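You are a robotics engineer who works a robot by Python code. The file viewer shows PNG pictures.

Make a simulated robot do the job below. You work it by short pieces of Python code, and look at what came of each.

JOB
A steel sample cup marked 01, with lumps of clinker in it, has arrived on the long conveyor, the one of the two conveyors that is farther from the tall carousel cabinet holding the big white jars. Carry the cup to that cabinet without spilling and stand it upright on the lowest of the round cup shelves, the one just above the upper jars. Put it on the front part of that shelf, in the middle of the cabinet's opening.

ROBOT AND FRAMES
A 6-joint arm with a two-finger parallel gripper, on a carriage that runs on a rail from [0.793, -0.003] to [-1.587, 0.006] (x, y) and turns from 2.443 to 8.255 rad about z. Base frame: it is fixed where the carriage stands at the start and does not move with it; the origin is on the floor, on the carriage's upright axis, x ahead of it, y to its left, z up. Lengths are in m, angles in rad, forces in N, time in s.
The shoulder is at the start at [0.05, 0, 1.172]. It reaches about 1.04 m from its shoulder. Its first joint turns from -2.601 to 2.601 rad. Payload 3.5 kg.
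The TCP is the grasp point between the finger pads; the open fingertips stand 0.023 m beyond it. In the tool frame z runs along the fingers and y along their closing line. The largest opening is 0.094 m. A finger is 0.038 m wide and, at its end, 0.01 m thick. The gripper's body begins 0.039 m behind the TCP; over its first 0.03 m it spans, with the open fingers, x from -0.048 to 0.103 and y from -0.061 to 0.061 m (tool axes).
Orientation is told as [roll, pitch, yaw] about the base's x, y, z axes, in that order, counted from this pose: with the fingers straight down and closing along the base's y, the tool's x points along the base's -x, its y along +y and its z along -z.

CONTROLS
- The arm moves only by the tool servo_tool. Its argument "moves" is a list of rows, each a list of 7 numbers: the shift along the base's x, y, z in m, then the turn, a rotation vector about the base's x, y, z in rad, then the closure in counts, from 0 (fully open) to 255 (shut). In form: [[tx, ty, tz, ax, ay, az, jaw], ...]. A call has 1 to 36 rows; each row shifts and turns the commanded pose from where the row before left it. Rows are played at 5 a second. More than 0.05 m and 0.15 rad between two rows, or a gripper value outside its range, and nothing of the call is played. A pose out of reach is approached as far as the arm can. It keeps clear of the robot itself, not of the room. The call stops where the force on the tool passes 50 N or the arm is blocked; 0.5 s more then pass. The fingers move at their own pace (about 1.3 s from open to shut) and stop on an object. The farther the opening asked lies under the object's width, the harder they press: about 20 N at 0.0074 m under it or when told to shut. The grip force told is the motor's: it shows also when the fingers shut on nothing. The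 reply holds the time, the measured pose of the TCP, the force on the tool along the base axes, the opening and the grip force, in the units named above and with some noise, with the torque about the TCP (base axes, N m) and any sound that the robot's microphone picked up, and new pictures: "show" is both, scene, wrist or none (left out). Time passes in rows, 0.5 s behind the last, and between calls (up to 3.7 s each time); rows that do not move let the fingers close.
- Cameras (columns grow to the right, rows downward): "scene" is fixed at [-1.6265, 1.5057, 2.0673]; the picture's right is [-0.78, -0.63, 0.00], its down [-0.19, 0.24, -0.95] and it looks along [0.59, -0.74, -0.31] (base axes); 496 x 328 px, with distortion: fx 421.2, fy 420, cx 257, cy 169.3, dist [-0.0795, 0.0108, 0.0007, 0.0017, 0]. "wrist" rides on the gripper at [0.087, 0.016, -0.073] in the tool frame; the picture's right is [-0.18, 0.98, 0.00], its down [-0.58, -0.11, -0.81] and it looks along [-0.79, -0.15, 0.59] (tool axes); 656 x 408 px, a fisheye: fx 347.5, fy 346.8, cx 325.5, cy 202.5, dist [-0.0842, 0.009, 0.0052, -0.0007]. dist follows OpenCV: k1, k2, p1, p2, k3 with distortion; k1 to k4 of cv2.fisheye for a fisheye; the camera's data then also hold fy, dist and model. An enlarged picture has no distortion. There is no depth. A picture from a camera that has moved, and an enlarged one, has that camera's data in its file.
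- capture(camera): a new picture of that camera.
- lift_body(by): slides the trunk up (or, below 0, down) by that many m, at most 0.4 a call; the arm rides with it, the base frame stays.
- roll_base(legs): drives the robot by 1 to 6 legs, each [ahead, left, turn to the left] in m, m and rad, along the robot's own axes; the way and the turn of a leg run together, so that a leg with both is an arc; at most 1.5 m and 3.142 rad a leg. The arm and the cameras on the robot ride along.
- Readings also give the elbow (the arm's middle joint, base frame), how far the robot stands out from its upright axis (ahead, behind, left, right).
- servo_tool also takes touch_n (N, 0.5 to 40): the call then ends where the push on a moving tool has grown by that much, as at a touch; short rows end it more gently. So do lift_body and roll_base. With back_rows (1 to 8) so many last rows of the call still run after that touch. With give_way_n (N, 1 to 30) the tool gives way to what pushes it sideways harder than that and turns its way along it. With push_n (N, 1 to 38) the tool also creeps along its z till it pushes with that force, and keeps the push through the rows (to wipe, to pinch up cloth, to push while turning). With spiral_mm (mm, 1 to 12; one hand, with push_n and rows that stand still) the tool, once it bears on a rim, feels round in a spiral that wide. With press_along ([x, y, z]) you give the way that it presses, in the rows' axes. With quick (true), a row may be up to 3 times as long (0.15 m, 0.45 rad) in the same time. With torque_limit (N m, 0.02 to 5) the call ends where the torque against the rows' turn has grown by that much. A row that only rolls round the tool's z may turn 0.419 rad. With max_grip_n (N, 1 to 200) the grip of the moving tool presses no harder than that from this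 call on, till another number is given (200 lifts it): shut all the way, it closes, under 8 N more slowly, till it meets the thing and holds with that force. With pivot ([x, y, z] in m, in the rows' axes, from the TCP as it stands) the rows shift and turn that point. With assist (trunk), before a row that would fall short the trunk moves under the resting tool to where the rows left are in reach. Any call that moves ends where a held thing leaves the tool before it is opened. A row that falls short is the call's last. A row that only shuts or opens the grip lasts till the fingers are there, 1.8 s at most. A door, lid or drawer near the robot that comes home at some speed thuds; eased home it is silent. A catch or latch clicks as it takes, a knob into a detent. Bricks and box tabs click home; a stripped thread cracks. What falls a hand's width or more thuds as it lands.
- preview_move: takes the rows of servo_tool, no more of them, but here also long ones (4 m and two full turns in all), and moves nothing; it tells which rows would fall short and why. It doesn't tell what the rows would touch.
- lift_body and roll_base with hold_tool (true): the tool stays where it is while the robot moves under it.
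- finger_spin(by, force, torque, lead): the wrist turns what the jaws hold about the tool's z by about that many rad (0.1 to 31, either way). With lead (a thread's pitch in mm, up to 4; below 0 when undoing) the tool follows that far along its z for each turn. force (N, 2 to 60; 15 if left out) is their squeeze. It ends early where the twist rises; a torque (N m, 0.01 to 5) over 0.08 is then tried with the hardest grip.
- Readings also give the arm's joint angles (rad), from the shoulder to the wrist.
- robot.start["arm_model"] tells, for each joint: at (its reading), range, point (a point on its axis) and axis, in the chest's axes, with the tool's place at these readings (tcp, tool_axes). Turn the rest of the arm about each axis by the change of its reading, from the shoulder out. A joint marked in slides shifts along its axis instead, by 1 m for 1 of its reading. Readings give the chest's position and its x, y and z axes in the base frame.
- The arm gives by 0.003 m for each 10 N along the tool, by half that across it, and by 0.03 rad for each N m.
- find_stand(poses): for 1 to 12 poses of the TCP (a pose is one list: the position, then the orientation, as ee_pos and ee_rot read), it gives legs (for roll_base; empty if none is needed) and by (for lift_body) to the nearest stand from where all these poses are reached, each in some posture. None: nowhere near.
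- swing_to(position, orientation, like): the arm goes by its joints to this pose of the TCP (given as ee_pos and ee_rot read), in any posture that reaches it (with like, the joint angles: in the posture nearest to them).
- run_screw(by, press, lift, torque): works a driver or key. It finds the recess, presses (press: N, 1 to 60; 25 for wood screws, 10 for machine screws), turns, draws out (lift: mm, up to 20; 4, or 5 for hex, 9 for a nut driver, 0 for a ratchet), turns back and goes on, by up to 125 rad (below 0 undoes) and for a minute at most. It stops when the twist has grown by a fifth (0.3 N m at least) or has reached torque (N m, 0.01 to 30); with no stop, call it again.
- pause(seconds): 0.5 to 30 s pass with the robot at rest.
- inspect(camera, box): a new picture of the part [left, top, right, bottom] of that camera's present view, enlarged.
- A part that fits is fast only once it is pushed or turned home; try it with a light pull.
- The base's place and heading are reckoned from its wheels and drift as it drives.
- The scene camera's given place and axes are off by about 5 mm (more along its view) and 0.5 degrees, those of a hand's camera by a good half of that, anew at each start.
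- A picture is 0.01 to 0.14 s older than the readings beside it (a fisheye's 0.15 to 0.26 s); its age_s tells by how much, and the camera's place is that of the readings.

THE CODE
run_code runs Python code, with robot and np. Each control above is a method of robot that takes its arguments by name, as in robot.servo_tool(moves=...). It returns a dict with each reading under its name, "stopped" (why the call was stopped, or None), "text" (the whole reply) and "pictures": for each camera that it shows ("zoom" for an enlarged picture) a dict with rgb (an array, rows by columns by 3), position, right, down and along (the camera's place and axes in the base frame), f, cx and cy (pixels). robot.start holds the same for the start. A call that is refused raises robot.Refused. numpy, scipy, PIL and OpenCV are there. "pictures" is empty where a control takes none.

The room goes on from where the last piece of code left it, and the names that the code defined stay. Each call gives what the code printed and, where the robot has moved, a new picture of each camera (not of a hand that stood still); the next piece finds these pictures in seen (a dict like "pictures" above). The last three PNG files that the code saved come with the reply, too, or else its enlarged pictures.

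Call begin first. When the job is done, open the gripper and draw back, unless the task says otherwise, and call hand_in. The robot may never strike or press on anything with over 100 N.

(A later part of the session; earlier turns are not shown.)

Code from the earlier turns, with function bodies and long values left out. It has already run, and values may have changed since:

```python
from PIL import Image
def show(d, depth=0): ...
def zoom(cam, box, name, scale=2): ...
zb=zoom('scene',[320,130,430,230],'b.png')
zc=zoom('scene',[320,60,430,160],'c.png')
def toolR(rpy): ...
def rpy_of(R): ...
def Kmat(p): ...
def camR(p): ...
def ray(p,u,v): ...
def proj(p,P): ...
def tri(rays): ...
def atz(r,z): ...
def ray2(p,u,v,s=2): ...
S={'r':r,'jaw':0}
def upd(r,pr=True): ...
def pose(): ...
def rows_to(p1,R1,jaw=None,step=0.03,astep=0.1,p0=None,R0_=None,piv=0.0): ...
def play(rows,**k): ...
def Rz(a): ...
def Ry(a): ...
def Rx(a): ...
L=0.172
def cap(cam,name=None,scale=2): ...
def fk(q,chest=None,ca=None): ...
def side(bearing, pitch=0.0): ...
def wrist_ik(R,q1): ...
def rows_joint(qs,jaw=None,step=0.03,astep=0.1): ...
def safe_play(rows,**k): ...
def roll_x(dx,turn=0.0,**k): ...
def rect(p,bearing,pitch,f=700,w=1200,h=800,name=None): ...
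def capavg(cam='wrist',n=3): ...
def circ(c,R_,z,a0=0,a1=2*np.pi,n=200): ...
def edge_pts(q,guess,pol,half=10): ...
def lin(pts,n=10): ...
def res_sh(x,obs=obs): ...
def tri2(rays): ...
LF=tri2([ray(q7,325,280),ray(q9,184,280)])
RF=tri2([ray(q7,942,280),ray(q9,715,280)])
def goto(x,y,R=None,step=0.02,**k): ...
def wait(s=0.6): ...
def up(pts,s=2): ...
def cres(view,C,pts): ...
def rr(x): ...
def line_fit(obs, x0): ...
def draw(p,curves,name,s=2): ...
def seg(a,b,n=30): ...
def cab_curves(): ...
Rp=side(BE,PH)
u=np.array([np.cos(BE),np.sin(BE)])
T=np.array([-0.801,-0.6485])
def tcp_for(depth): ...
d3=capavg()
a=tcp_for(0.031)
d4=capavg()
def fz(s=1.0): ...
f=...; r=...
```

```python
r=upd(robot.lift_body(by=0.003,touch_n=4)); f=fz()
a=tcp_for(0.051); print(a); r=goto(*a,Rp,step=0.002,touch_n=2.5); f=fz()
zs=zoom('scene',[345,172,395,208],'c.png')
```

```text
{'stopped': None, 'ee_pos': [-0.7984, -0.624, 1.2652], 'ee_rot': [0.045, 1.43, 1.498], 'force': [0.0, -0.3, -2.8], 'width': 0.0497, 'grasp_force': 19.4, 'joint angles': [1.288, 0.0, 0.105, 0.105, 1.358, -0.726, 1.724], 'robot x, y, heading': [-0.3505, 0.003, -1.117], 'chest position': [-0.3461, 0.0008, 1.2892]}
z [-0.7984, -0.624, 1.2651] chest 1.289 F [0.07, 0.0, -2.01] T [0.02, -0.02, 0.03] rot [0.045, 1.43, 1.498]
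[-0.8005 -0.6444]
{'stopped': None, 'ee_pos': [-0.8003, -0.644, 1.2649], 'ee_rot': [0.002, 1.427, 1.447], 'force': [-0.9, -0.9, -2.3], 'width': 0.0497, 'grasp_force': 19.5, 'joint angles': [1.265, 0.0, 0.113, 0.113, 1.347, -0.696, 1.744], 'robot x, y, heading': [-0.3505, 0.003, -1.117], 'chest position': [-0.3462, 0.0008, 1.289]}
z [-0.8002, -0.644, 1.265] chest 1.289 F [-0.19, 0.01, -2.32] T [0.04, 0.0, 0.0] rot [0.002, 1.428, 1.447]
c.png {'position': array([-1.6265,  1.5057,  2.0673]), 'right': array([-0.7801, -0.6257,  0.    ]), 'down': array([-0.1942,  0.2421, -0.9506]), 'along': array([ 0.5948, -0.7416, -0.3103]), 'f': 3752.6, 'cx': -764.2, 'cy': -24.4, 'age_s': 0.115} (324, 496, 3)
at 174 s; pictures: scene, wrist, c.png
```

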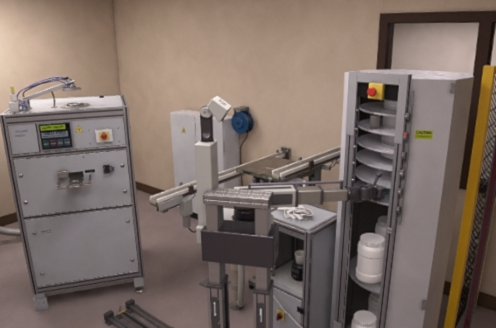

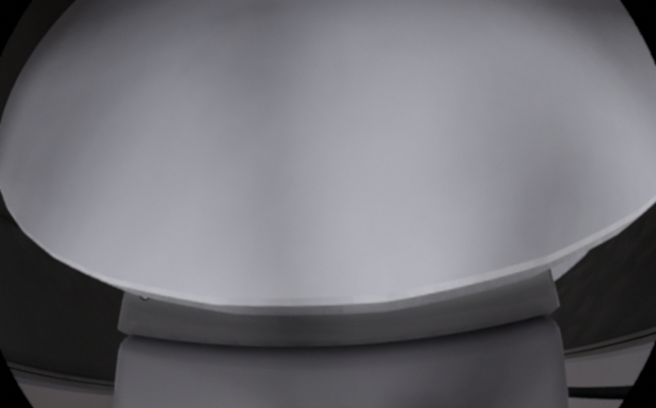

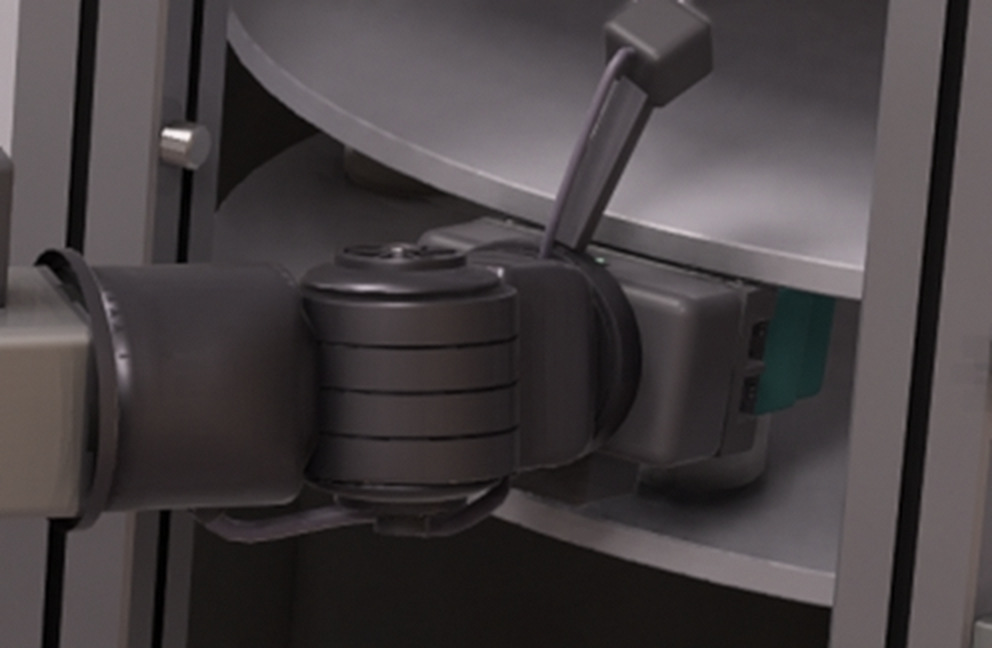

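```python
r=upd(robot.lift_body(by=-0.003,touch_n=2.5)); f=fz()
for i in range(3):
    if f>-0.9: break
    r=upd(robot.lift_body(by=-0.0015,touch_n=2.0)); f=fz()
zs=zoom('scene',[345,172,395,208],'c.png')
```

```text
{'stopped': None, 'ee_pos': [-0.8001, -0.6457, 1.2628], 'ee_rot': [0.002, 1.427, 1.448], 'force': [0.1, 0.0, -1.9], 'width': 0.0497, 'grasp_force': 20.3, 'joint angles': [1.265, 0.0, 0.113, 0.113, 1.347, -0.696, 1.744], 'robot x, y, heading': [-0.3505, 0.003, -1.117], 'chest position': [-0.3471, 0.0014, 1.2867]}
z [-0.8002, -0.6458, 1.2629] chest 1.2869 F [-0.38, 0.0, -2.13] T [0.0, 0.0, 0.03] rot [0.001, 1.429, 1.445]
{'stopped': 'the force on the tool changed by as much as was asked; the commanded pose is now the measured one', 'ee_pos': [-0.7993, -0.6439, 1.2612], 'ee_rot': [0.018, 1.432, 1.463], 'force': [0.2, 0.9, 1.8], 'width': 0.0497, 'grasp_force': 19.6, 'joint angles': [1.265, 0.0, 0.113, 0.113, 1.353, -0.695, 1.737], 'robot x, y, heading': [-0.3505, 0.003, -1.117], 'chest position': [-0.3463, 0.0017, 1.2847]}
z [-0.7993, -0.6439, 1.2612] chest 1.2847 F [-0.13, 0.3, 1.81] T [-0.02, 0.1, -0.01] rot [0.021, 1.432, 1.466]
c.png {'position': array([-1.6265,  1.5057,  2.0673]), 'right': array([-0.7801, -0.6257,  0.    ]), 'down': array([-0.1942,  0.2421, -0.9506]), 'along': array([ 0.5948, -0.7416, -0.3103]), 'f': 3752.6, 'cx': -764.2, 'cy': -24.4, 'age_s': 0.137} (324, 496, 3)
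at 178 s; pictures: scene, wrist, c.png
```

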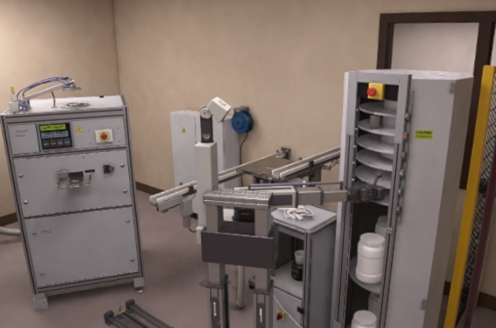

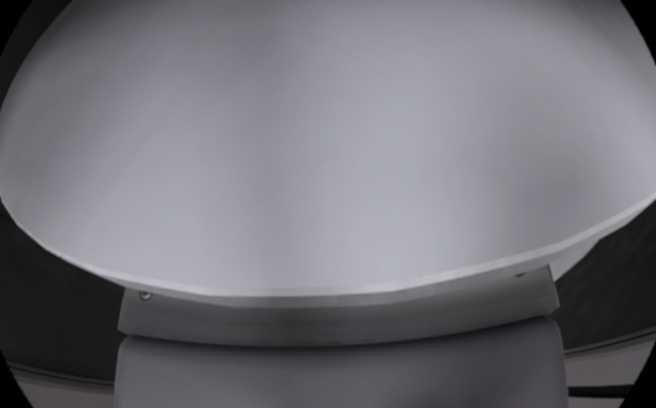

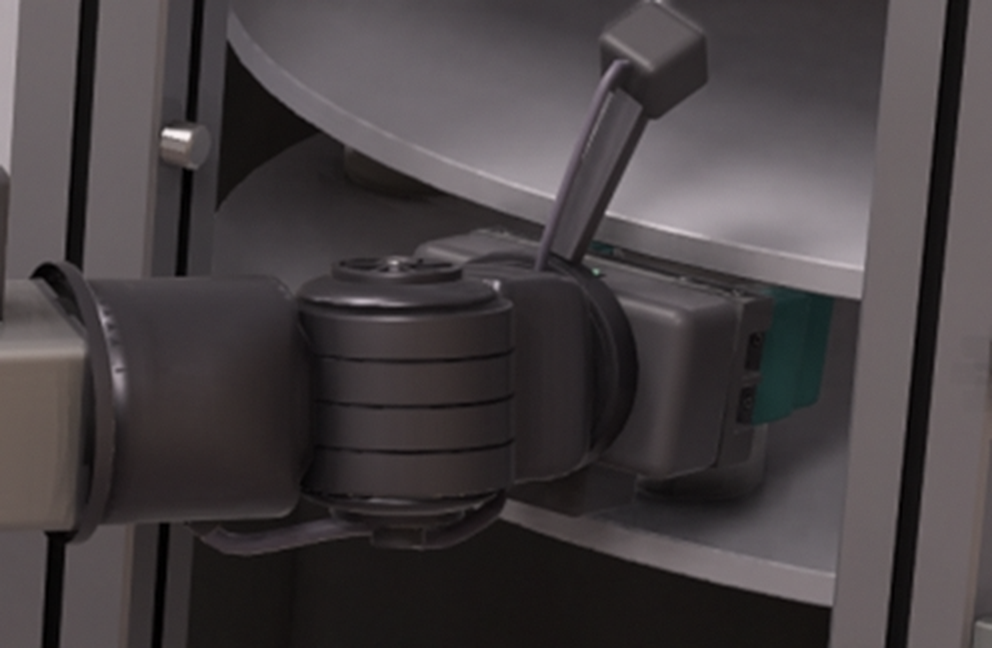

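```python
rows=[[0,0,0,0,0,0,j] for j in (135,125,115,105,90,70,50,30,30,30)]
r=upd(robot.servo_tool(moves=rows)); S['jaw']=30; f=fz()
zs=zoom('scene',[345,172,395,208],'a.png')
print(S['r']['width'])
if S['r']['width']>0.075:
    a=tcp_for(-0.03); r=goto(*a,Rp,step=0.004,touch_n=3); f=fz()
    e1=capavg(); Image.fromarray(e1['rgb']).resize((1312,816),Image.LANCZOS).save('b.png')
    zs=zoom('scene',[345,172,395,208],'c.png')
```

```text
{'stopped': None, 'ee_pos': [-0.7993, -0.6439, 1.2612], 'ee_rot': [0.036, 1.434, 1.48], 'force': [0.5, -0.1, 0.2], 'width': 0.0826, 'grasp_force': 0.0, 'joint angles': [1.265, 0.0, 0.113, 0.113, 1.354, -0.695, 1.733], 'robot x, y, heading': [-0.3505, 0.003, -1.117], 'chest position': [-0.3464, 0.0015, 1.2847]}
z [-0.7993, -0.6439, 1.2612] chest 1.2847 F [-0.06, 0.09, -0.3] T [-0.01, 0.0, 0.02] rot [0.036, 1.434, 1.48]
a.png {'position': array([-1.6265,  1.5057,  2.0673]), 'right': array([-0.7801, -0.6257,  0.    ]), 'down': array([-0.1942,  0.2421, -0.9506]), 'along': array([ 0.5948, -0.7416, -0.3103]), 'f': 3752.6, 'cx': -764.2, 'cy': -24.4, 'age_s': 0.128} (324, 496, 3)
0.0826
{'stopped': None, 'ee_pos': [-0.7906, -0.5658, 1.2605], 'ee_rot': [-0.006, 1.424, 1.435], 'force': [-0.7, 0.3, 0.0], 'width': 0.0826, 'grasp_force': 0.0, 'joint angles': [1.354, 0.0, 0.084, 0.084, 1.367, -0.785, 1.717], 'robot x, y, heading': [-0.3505, 0.003, -1.117], 'chest position': [-0.3464, 0.0015, 1.2847]}
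z [-0.7905, -0.5659, 1.2606] chest 1.2847 F [-0.18, 0.11, 0.33] T [0.01, 0.0, -0.01] rot [-0.006, 1.424, 1.435]
c.png {'position': array([-1.6265,  1.5057,  2.0673]), 'right': array([-0.7801, -0.6257,  0.    ]), 'down': array([-0.1942,  0.2421, -0.9506]), 'along': array([ 0.5948, -0.7416, -0.3103]), 'f': 3752.6, 'cx': -764.2, 'cy': -24.4, 'age_s': 0.129} (324, 496, 3)
at 189 s; pictures: scene, wrist, a.png, b.png, c.png
```

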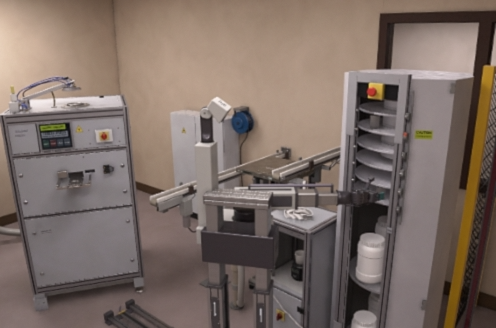

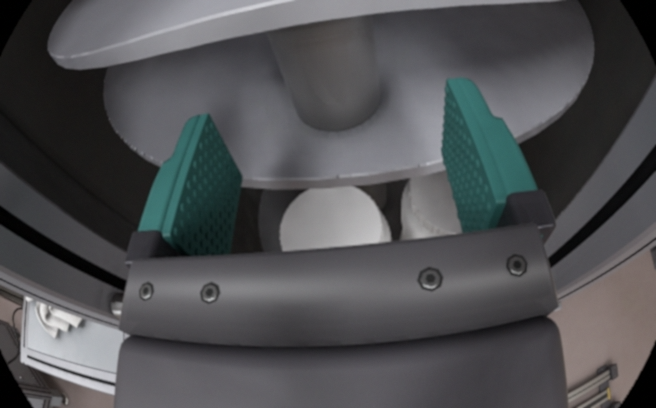

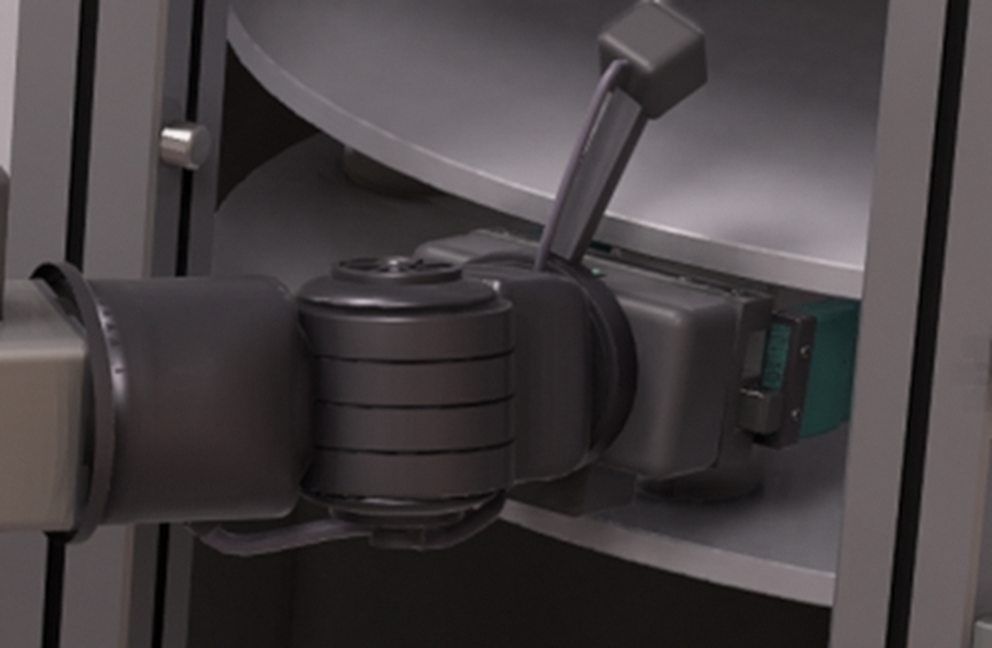

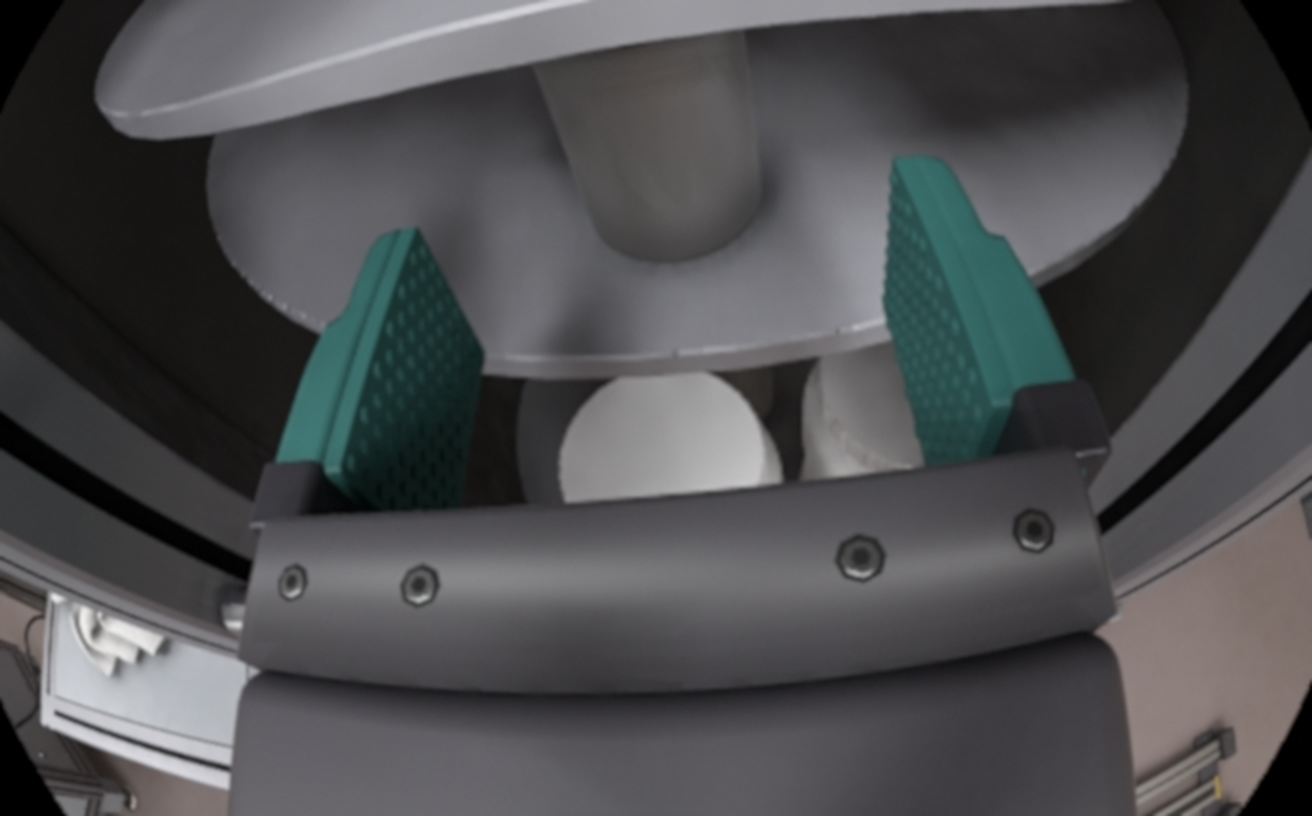

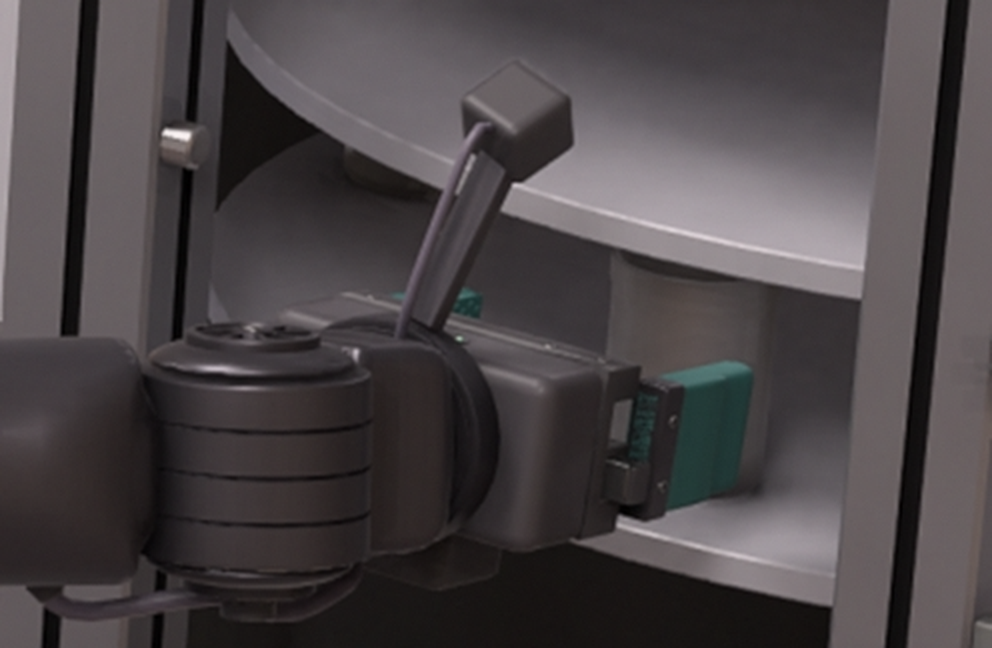

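```python
a=tcp_for(-0.22); r=goto(*a,Rp,step=0.01,touch_n=5)
S['jaw']=0
p,R=pose(); W=p-L*R[:,2]
R1=side(np.radians(-100),-0.55)
r=safe_play(rows_to(W+L*R1[:,2],R1,piv=L)); wait()
r=upd(robot.lift_body(by=-0.13)); wait(1.0)
e2=capavg(); qe=rect(e2,np.radians(-97),0,f=900); print(e2['position'])
draw(qe,[(circ(T,0.025,1.2155,n=40),(255,0,0)),(circ(T,0.026,1.2875,n=40),(255,0,0))]+[(seg([*P_,1.1],[*P_,1.4],30),(0,255,0)) for P_ in (LF,RF)],'a.png',s=1)
zs=zoom('scene',[320,130,430,240],'b.png')
zs=zoom('scene',[0,0,496,328],'c.png')
print(S['r']['text'])
```

```text
NOT PLAYED 0 would fall short: row 14 (row 14: the arm can't take that pose from this posture; short by 0.01 m and 0.0 rad; no clear posture reaches the last pose from here; it does with the tool turned by [-0.017, -0.07, 0.524] rad about the base axes; with assist the robot looks for a place from which the rows are in reach)
{'stopped': None, 'ee_pos': [-0.7956, -0.5412, 1.3752], 'ee_rot': [3.137, 1.024, -1.738], 'force': [-0.1, 0.4, 0.7], 'width': 0.0935, 'grasp_force': 0.0, 'joint angles': [1.358, 0.0, 0.084, 0.084, 2.306, -0.887, 1.051], 'robot x, y, heading': [-0.3505, 0.003, -1.117], 'chest position': [-0.3464, 0.0014, 1.2847]}
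{'stopped': None, 'ee_pos': [-0.7944, -0.5397, 1.2464], 'ee_rot': [3.135, 1.024, -1.743], 'force': [-0.5, -0.3, 0.0], 'width': 0.0935, 'grasp_force': 0.1, 'joint angles': [1.358, 0.0, 0.084, 0.084, 2.309, -0.888, 1.045], 'robot x, y, heading': [-0.3505, 0.003, -1.117], 'chest position': [-0.3475, 0.0013, 1.1561]}
[-0.7936 -0.432   1.2813]
b.png {'position': array([-1.6265,  1.5057,  2.0673]), 'right': array([-0.7801, -0.6257,  0.    ]), 'down': array([-0.1942,  0.2421, -0.9506]), 'along': array([ 0.5948, -0.7416, -0.3103]), 'f': 1221.4, 'cx': -97.7, 'cy': 115.9, 'age_s': 0.107} (324, 496, 3)
c.png {'position': array([-1.6265,  1.5057,  2.0673]), 'right': array([-0.7801, -0.6257,  0.    ]), 'down': array([-0.1942,  0.2421, -0.9506]), 'along': array([ 0.5948, -0.7416, -0.3103]), 'f': 396.8, 'cx': 258.2, 'cy': 167.7, 'age_s': 0.107} (324, 496, 3)
clock: 194.7
ee_pos: [-0.7945, -0.5397, 1.2463]
ee_rot: [3.135, 1.024, -1.745]
force: [0.1, 0.1, 0.2]
mean force: [0.08, 0.15, 0.1]
ft_torque: [-0.01, 0.02, 0.0]
width: 0.0935
grasp_force: 0.0
joint angles: [1.358, 0.0, 0.084, 0.084, 2.307, -0.887, 1.045]
elbow: [-0.6905, -0.3338, 1.1541]
trunk travel left (down, up): [-0.68, 0.29]
robot x, y, heading: [-0.3505, 0.003, -1.117]
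stands out: [0.706, 0.751, 1.265, 1.354]
chest position: [-0.3475, 0.0012, 1.1561]
chest axes: [[0.4389, -0.8985, 0.0], [0.8985, 0.4389, 0.0], [0.0, 0.0, 1.0]]
at 195 s; pictures: scene, wrist, a.png, b.png, c.png
```

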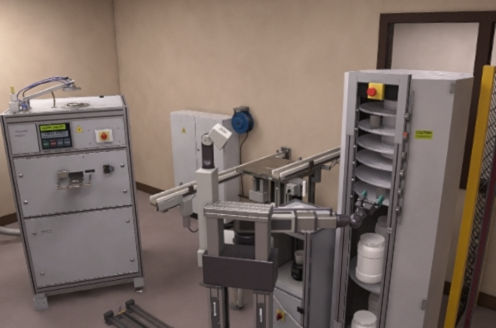

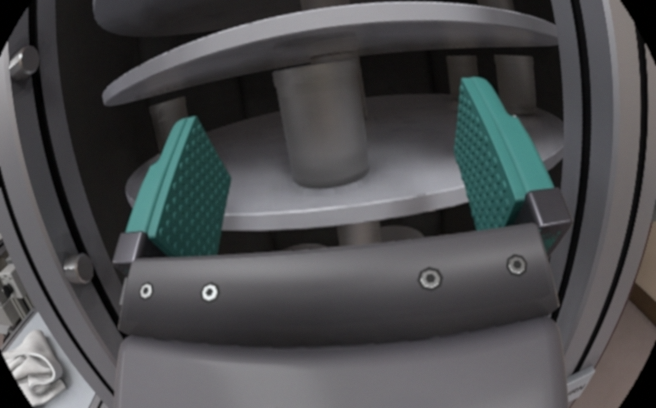

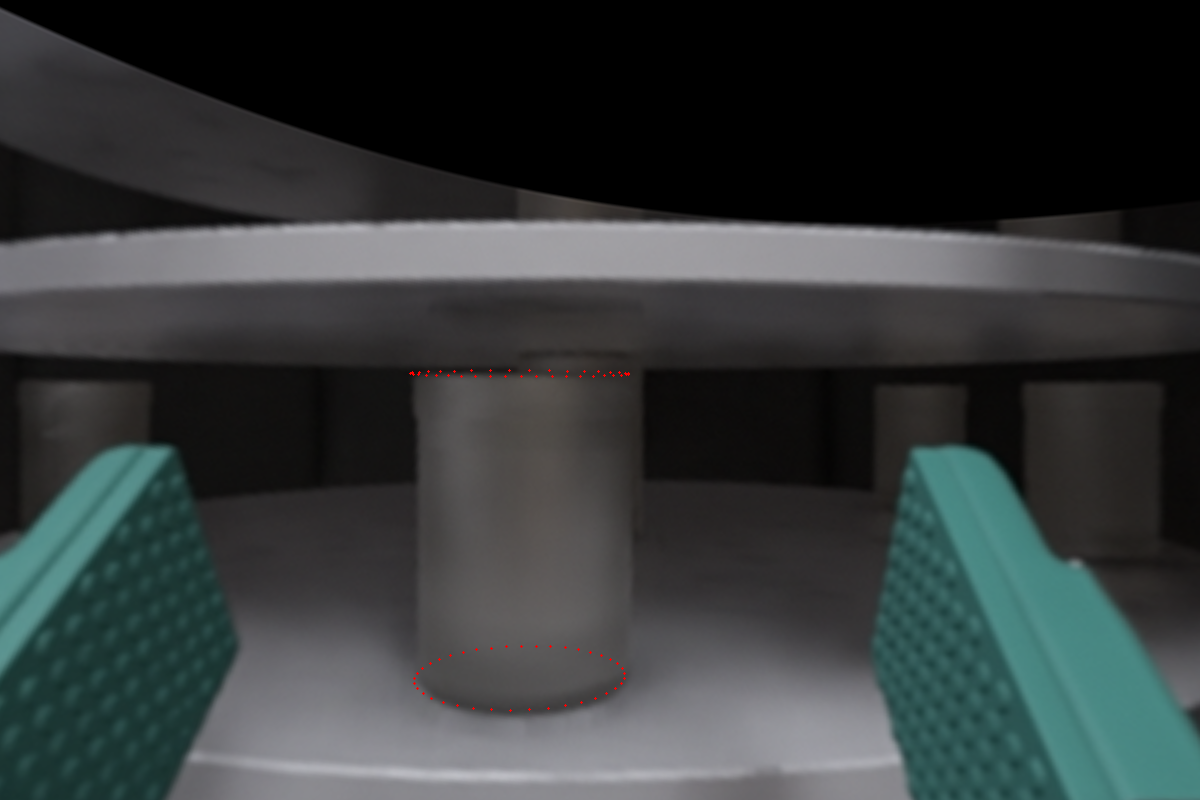

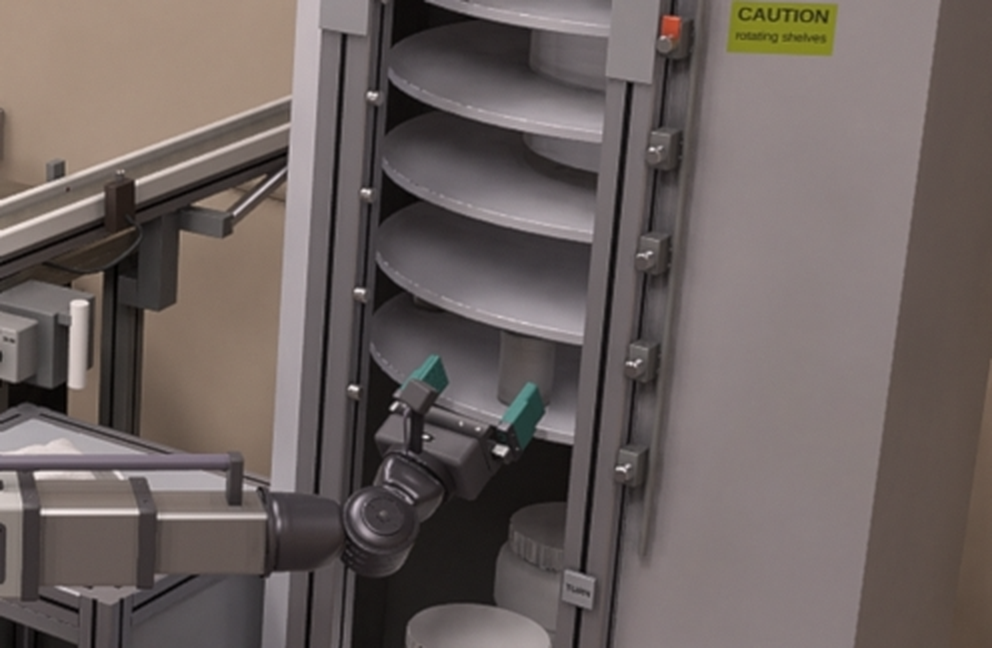

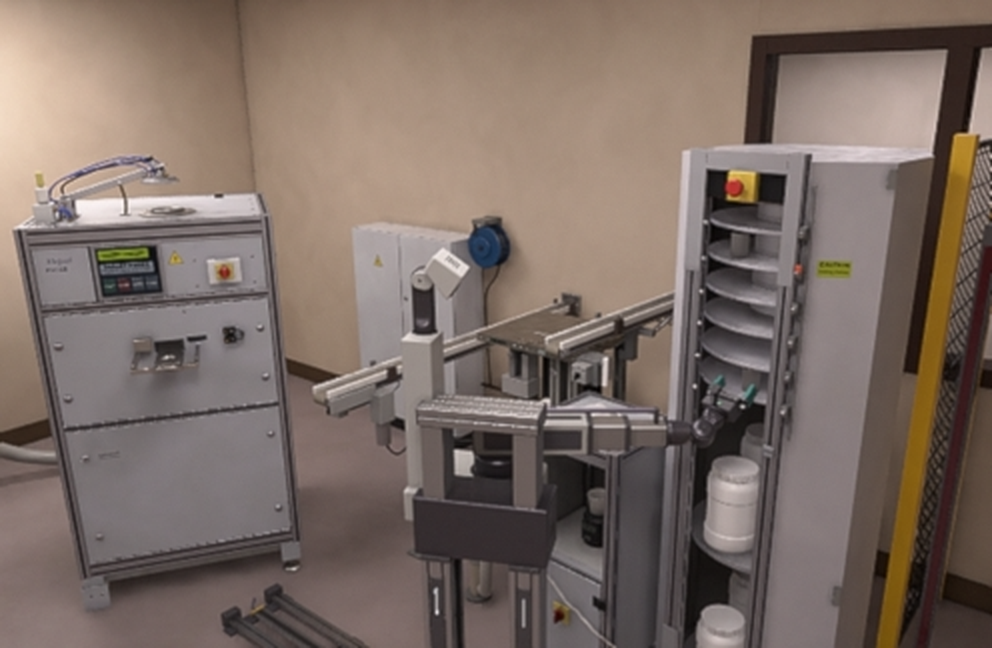

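```python
p,R=pose()
r=goto(*(p[:2]-0.11*u),R,step=0.01,touch_n=5)
if r is not None and not r['stopped']:
    p,R=pose(); r=goto(*(p[:2]-0.11*u),R,step=0.015,touch_n=5)
wait(1.0)
e3=capavg(); qe=rect(e3,np.radians(-97),0,f=900); print(e3['position'])
draw(qe,[(circ(T,0.025,1.2155,n=40),(255,0,0)),(circ(T,0.026,1.2875,n=40),(255,0,0))]+[(seg([*P_,1.1],[*P_,1.4],30),(0,255,0)) for P_ in (LF,RF)],'a.png',s=1)
nb=robot.inspect(camera='scene',box=[320,130,430,230])['pictures']['zoom']; nc=robot.inspect(camera='scene',box=[320,60,430,160])['pictures']['zoom']
Image.fromarray(np.vstack([np.hstack([zc['rgb'],nc['rgb']]),np.hstack([zb['rgb'],nb['rgb']])])).resize((1488,972),Image.LANCZOS).save('b.png')
zs=zoom('scene',[145,150,330,328],'c.png')
print(S['r']['text'])
```

```text
{'stopped': None, 'ee_pos': [-0.7828, -0.4314, 1.2459], 'ee_rot': [3.135, 1.024, -1.745], 'force': [0.1, -0.3, 0.4], 'width': 0.0935, 'grasp_force': 0.1, 'joint angles': [1.515, 0.0, 0.049, 0.049, 2.234, -1.007, 1.171], 'robot x, y, heading': [-0.3505, 0.003, -1.117], 'chest position': [-0.3475, 0.0013, 1.1561]}
{'stopped': None, 'ee_pos': [-0.7688, -0.3232, 1.2451], 'ee_rot': [3.133, 1.024, -1.745], 'force': [0.3, 0.7, -0.1], 'width': 0.0935, 'grasp_force': 0.0, 'joint angles': [1.716, 0.0, 0.019, 0.019, 2.171, -1.171, 1.306], 'robot x, y, heading': [-0.3505, 0.003, -1.117], 'chest position': [-0.3476, 0.0012, 1.1561]}
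[-0.7656 -0.2145  1.2822]
c.png {'position': array([-1.6265,  1.5057,  2.0673]), 'right': array([-0.7801, -0.6257,  0.    ]), 'down': array([-0.1942,  0.2421, -0.9506]), 'along': array([ 0.5948, -0.7416, -0.3103]), 'f': 753.1, 'cx': 284.0, 'cy': 34.8, 'age_s': 0.107} (324, 496, 3)
clock: 205.3
ee_pos: [-0.7689, -0.323, 1.2452]
ee_rot: [3.134, 1.023, -1.745]
force: [-0.5, -0.1, 0.6]
mean force: [0.12, 0.03, -0.12]
ft_torque: [-0.01, -0.02, 0.0]
width: 0.0935
grasp_force: 0.1
joint angles: [1.717, 0.0, 0.019, 0.019, 2.171, -1.171, 1.306]
elbow: [-0.649, -0.1471, 1.1542]
trunk travel left (down, up): [-0.68, 0.29]
robot x, y, heading: [-0.3505, 0.003, -1.117]
stands out: [0.706, 0.751, 1.265, 1.354]
chest position: [-0.3475, 0.0012, 1.1561]
chest axes: [[0.4389, -0.8985, 0.0], [0.8985, 0.4389, 0.0], [0.0, 0.0, 1.0]]
at 205 s; pictures: scene, wrist, a.png, b.png, c.png
```

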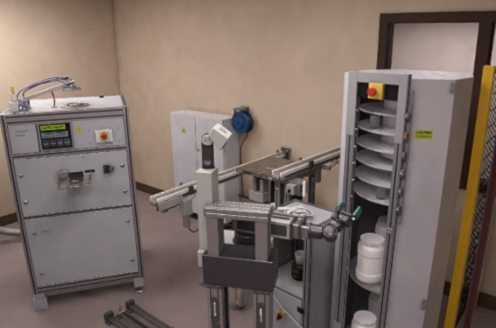

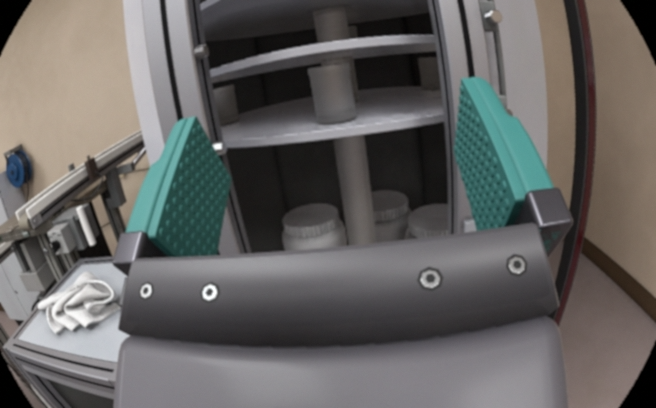

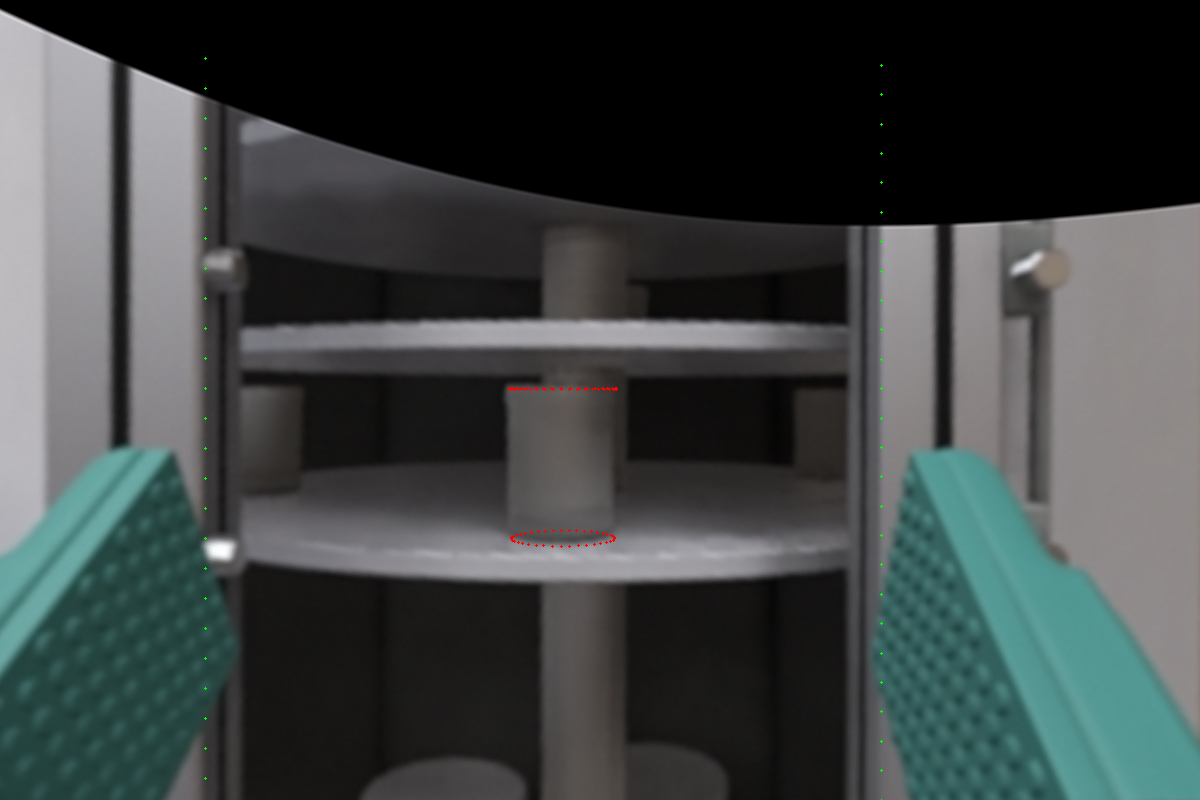

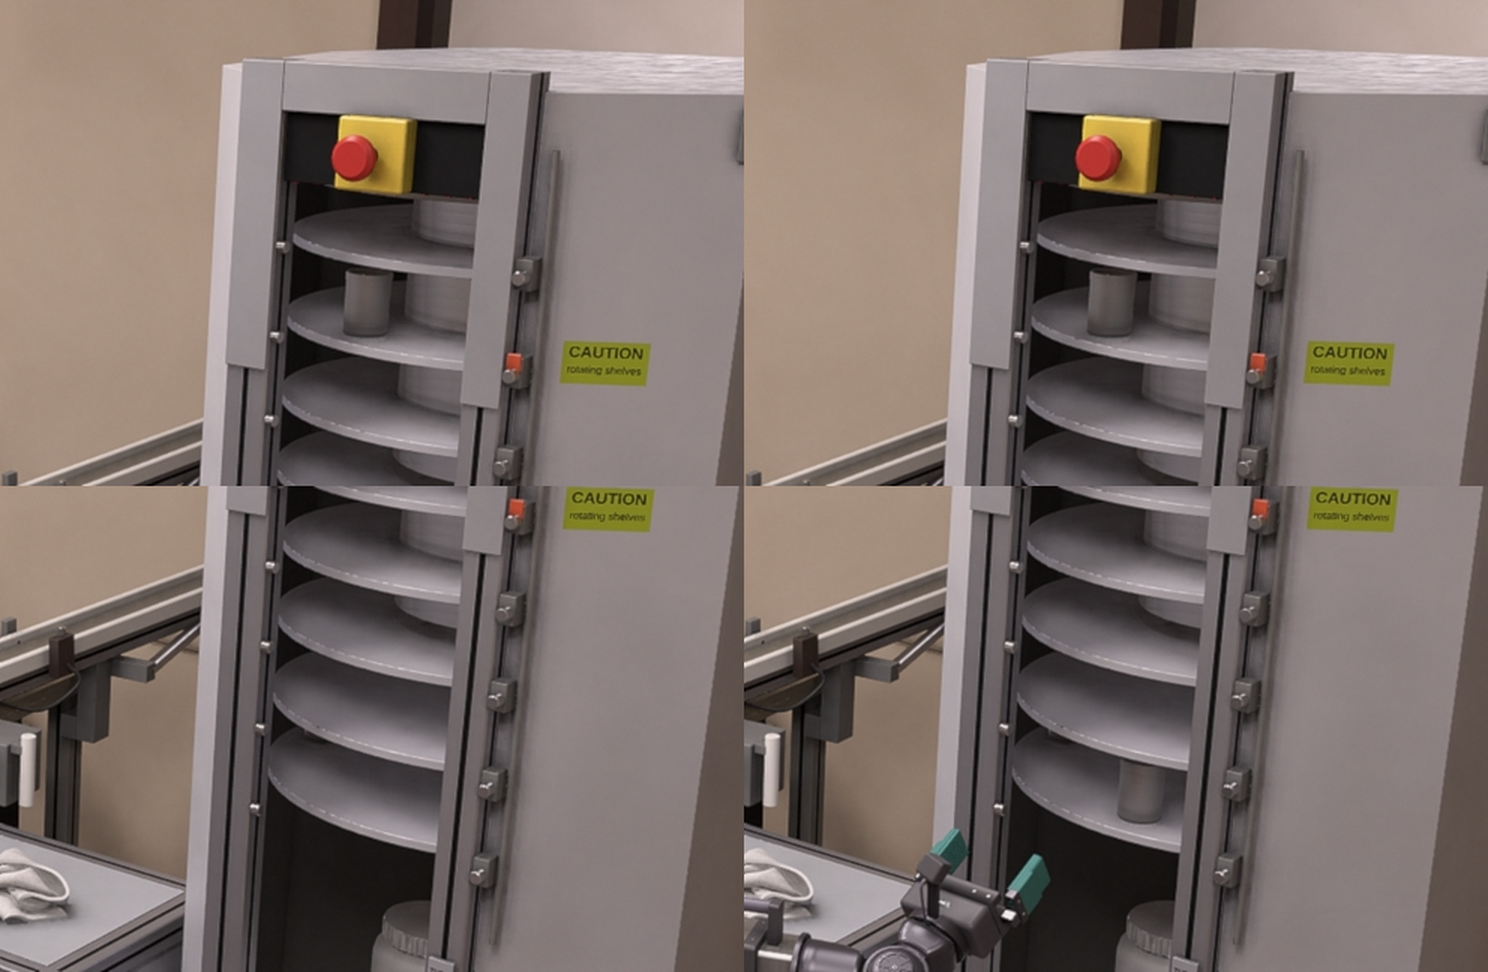

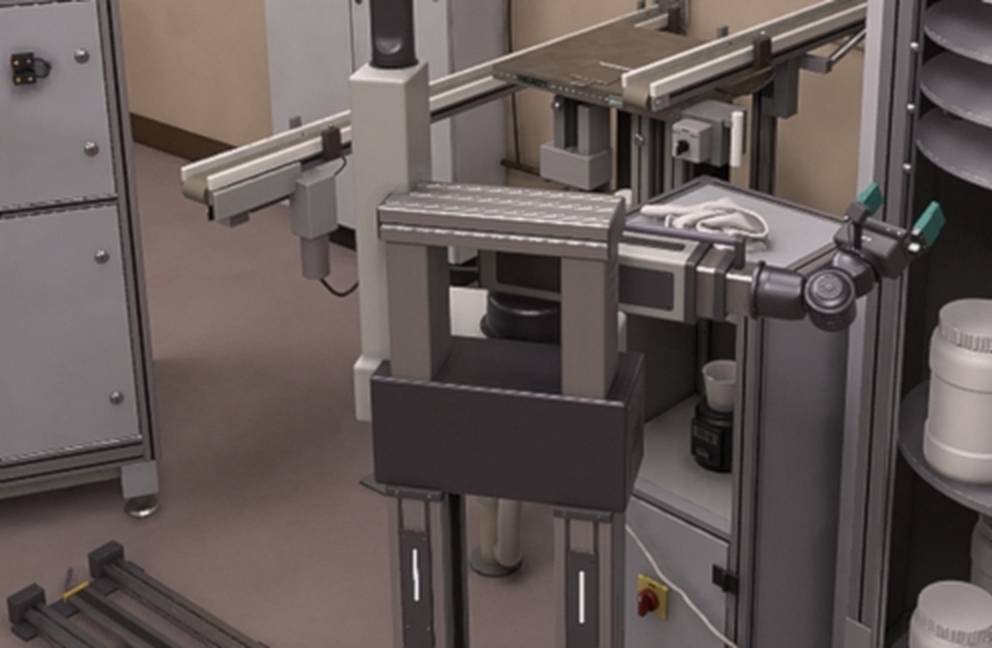

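Request:
hand_in()

```text
Handed in.
```

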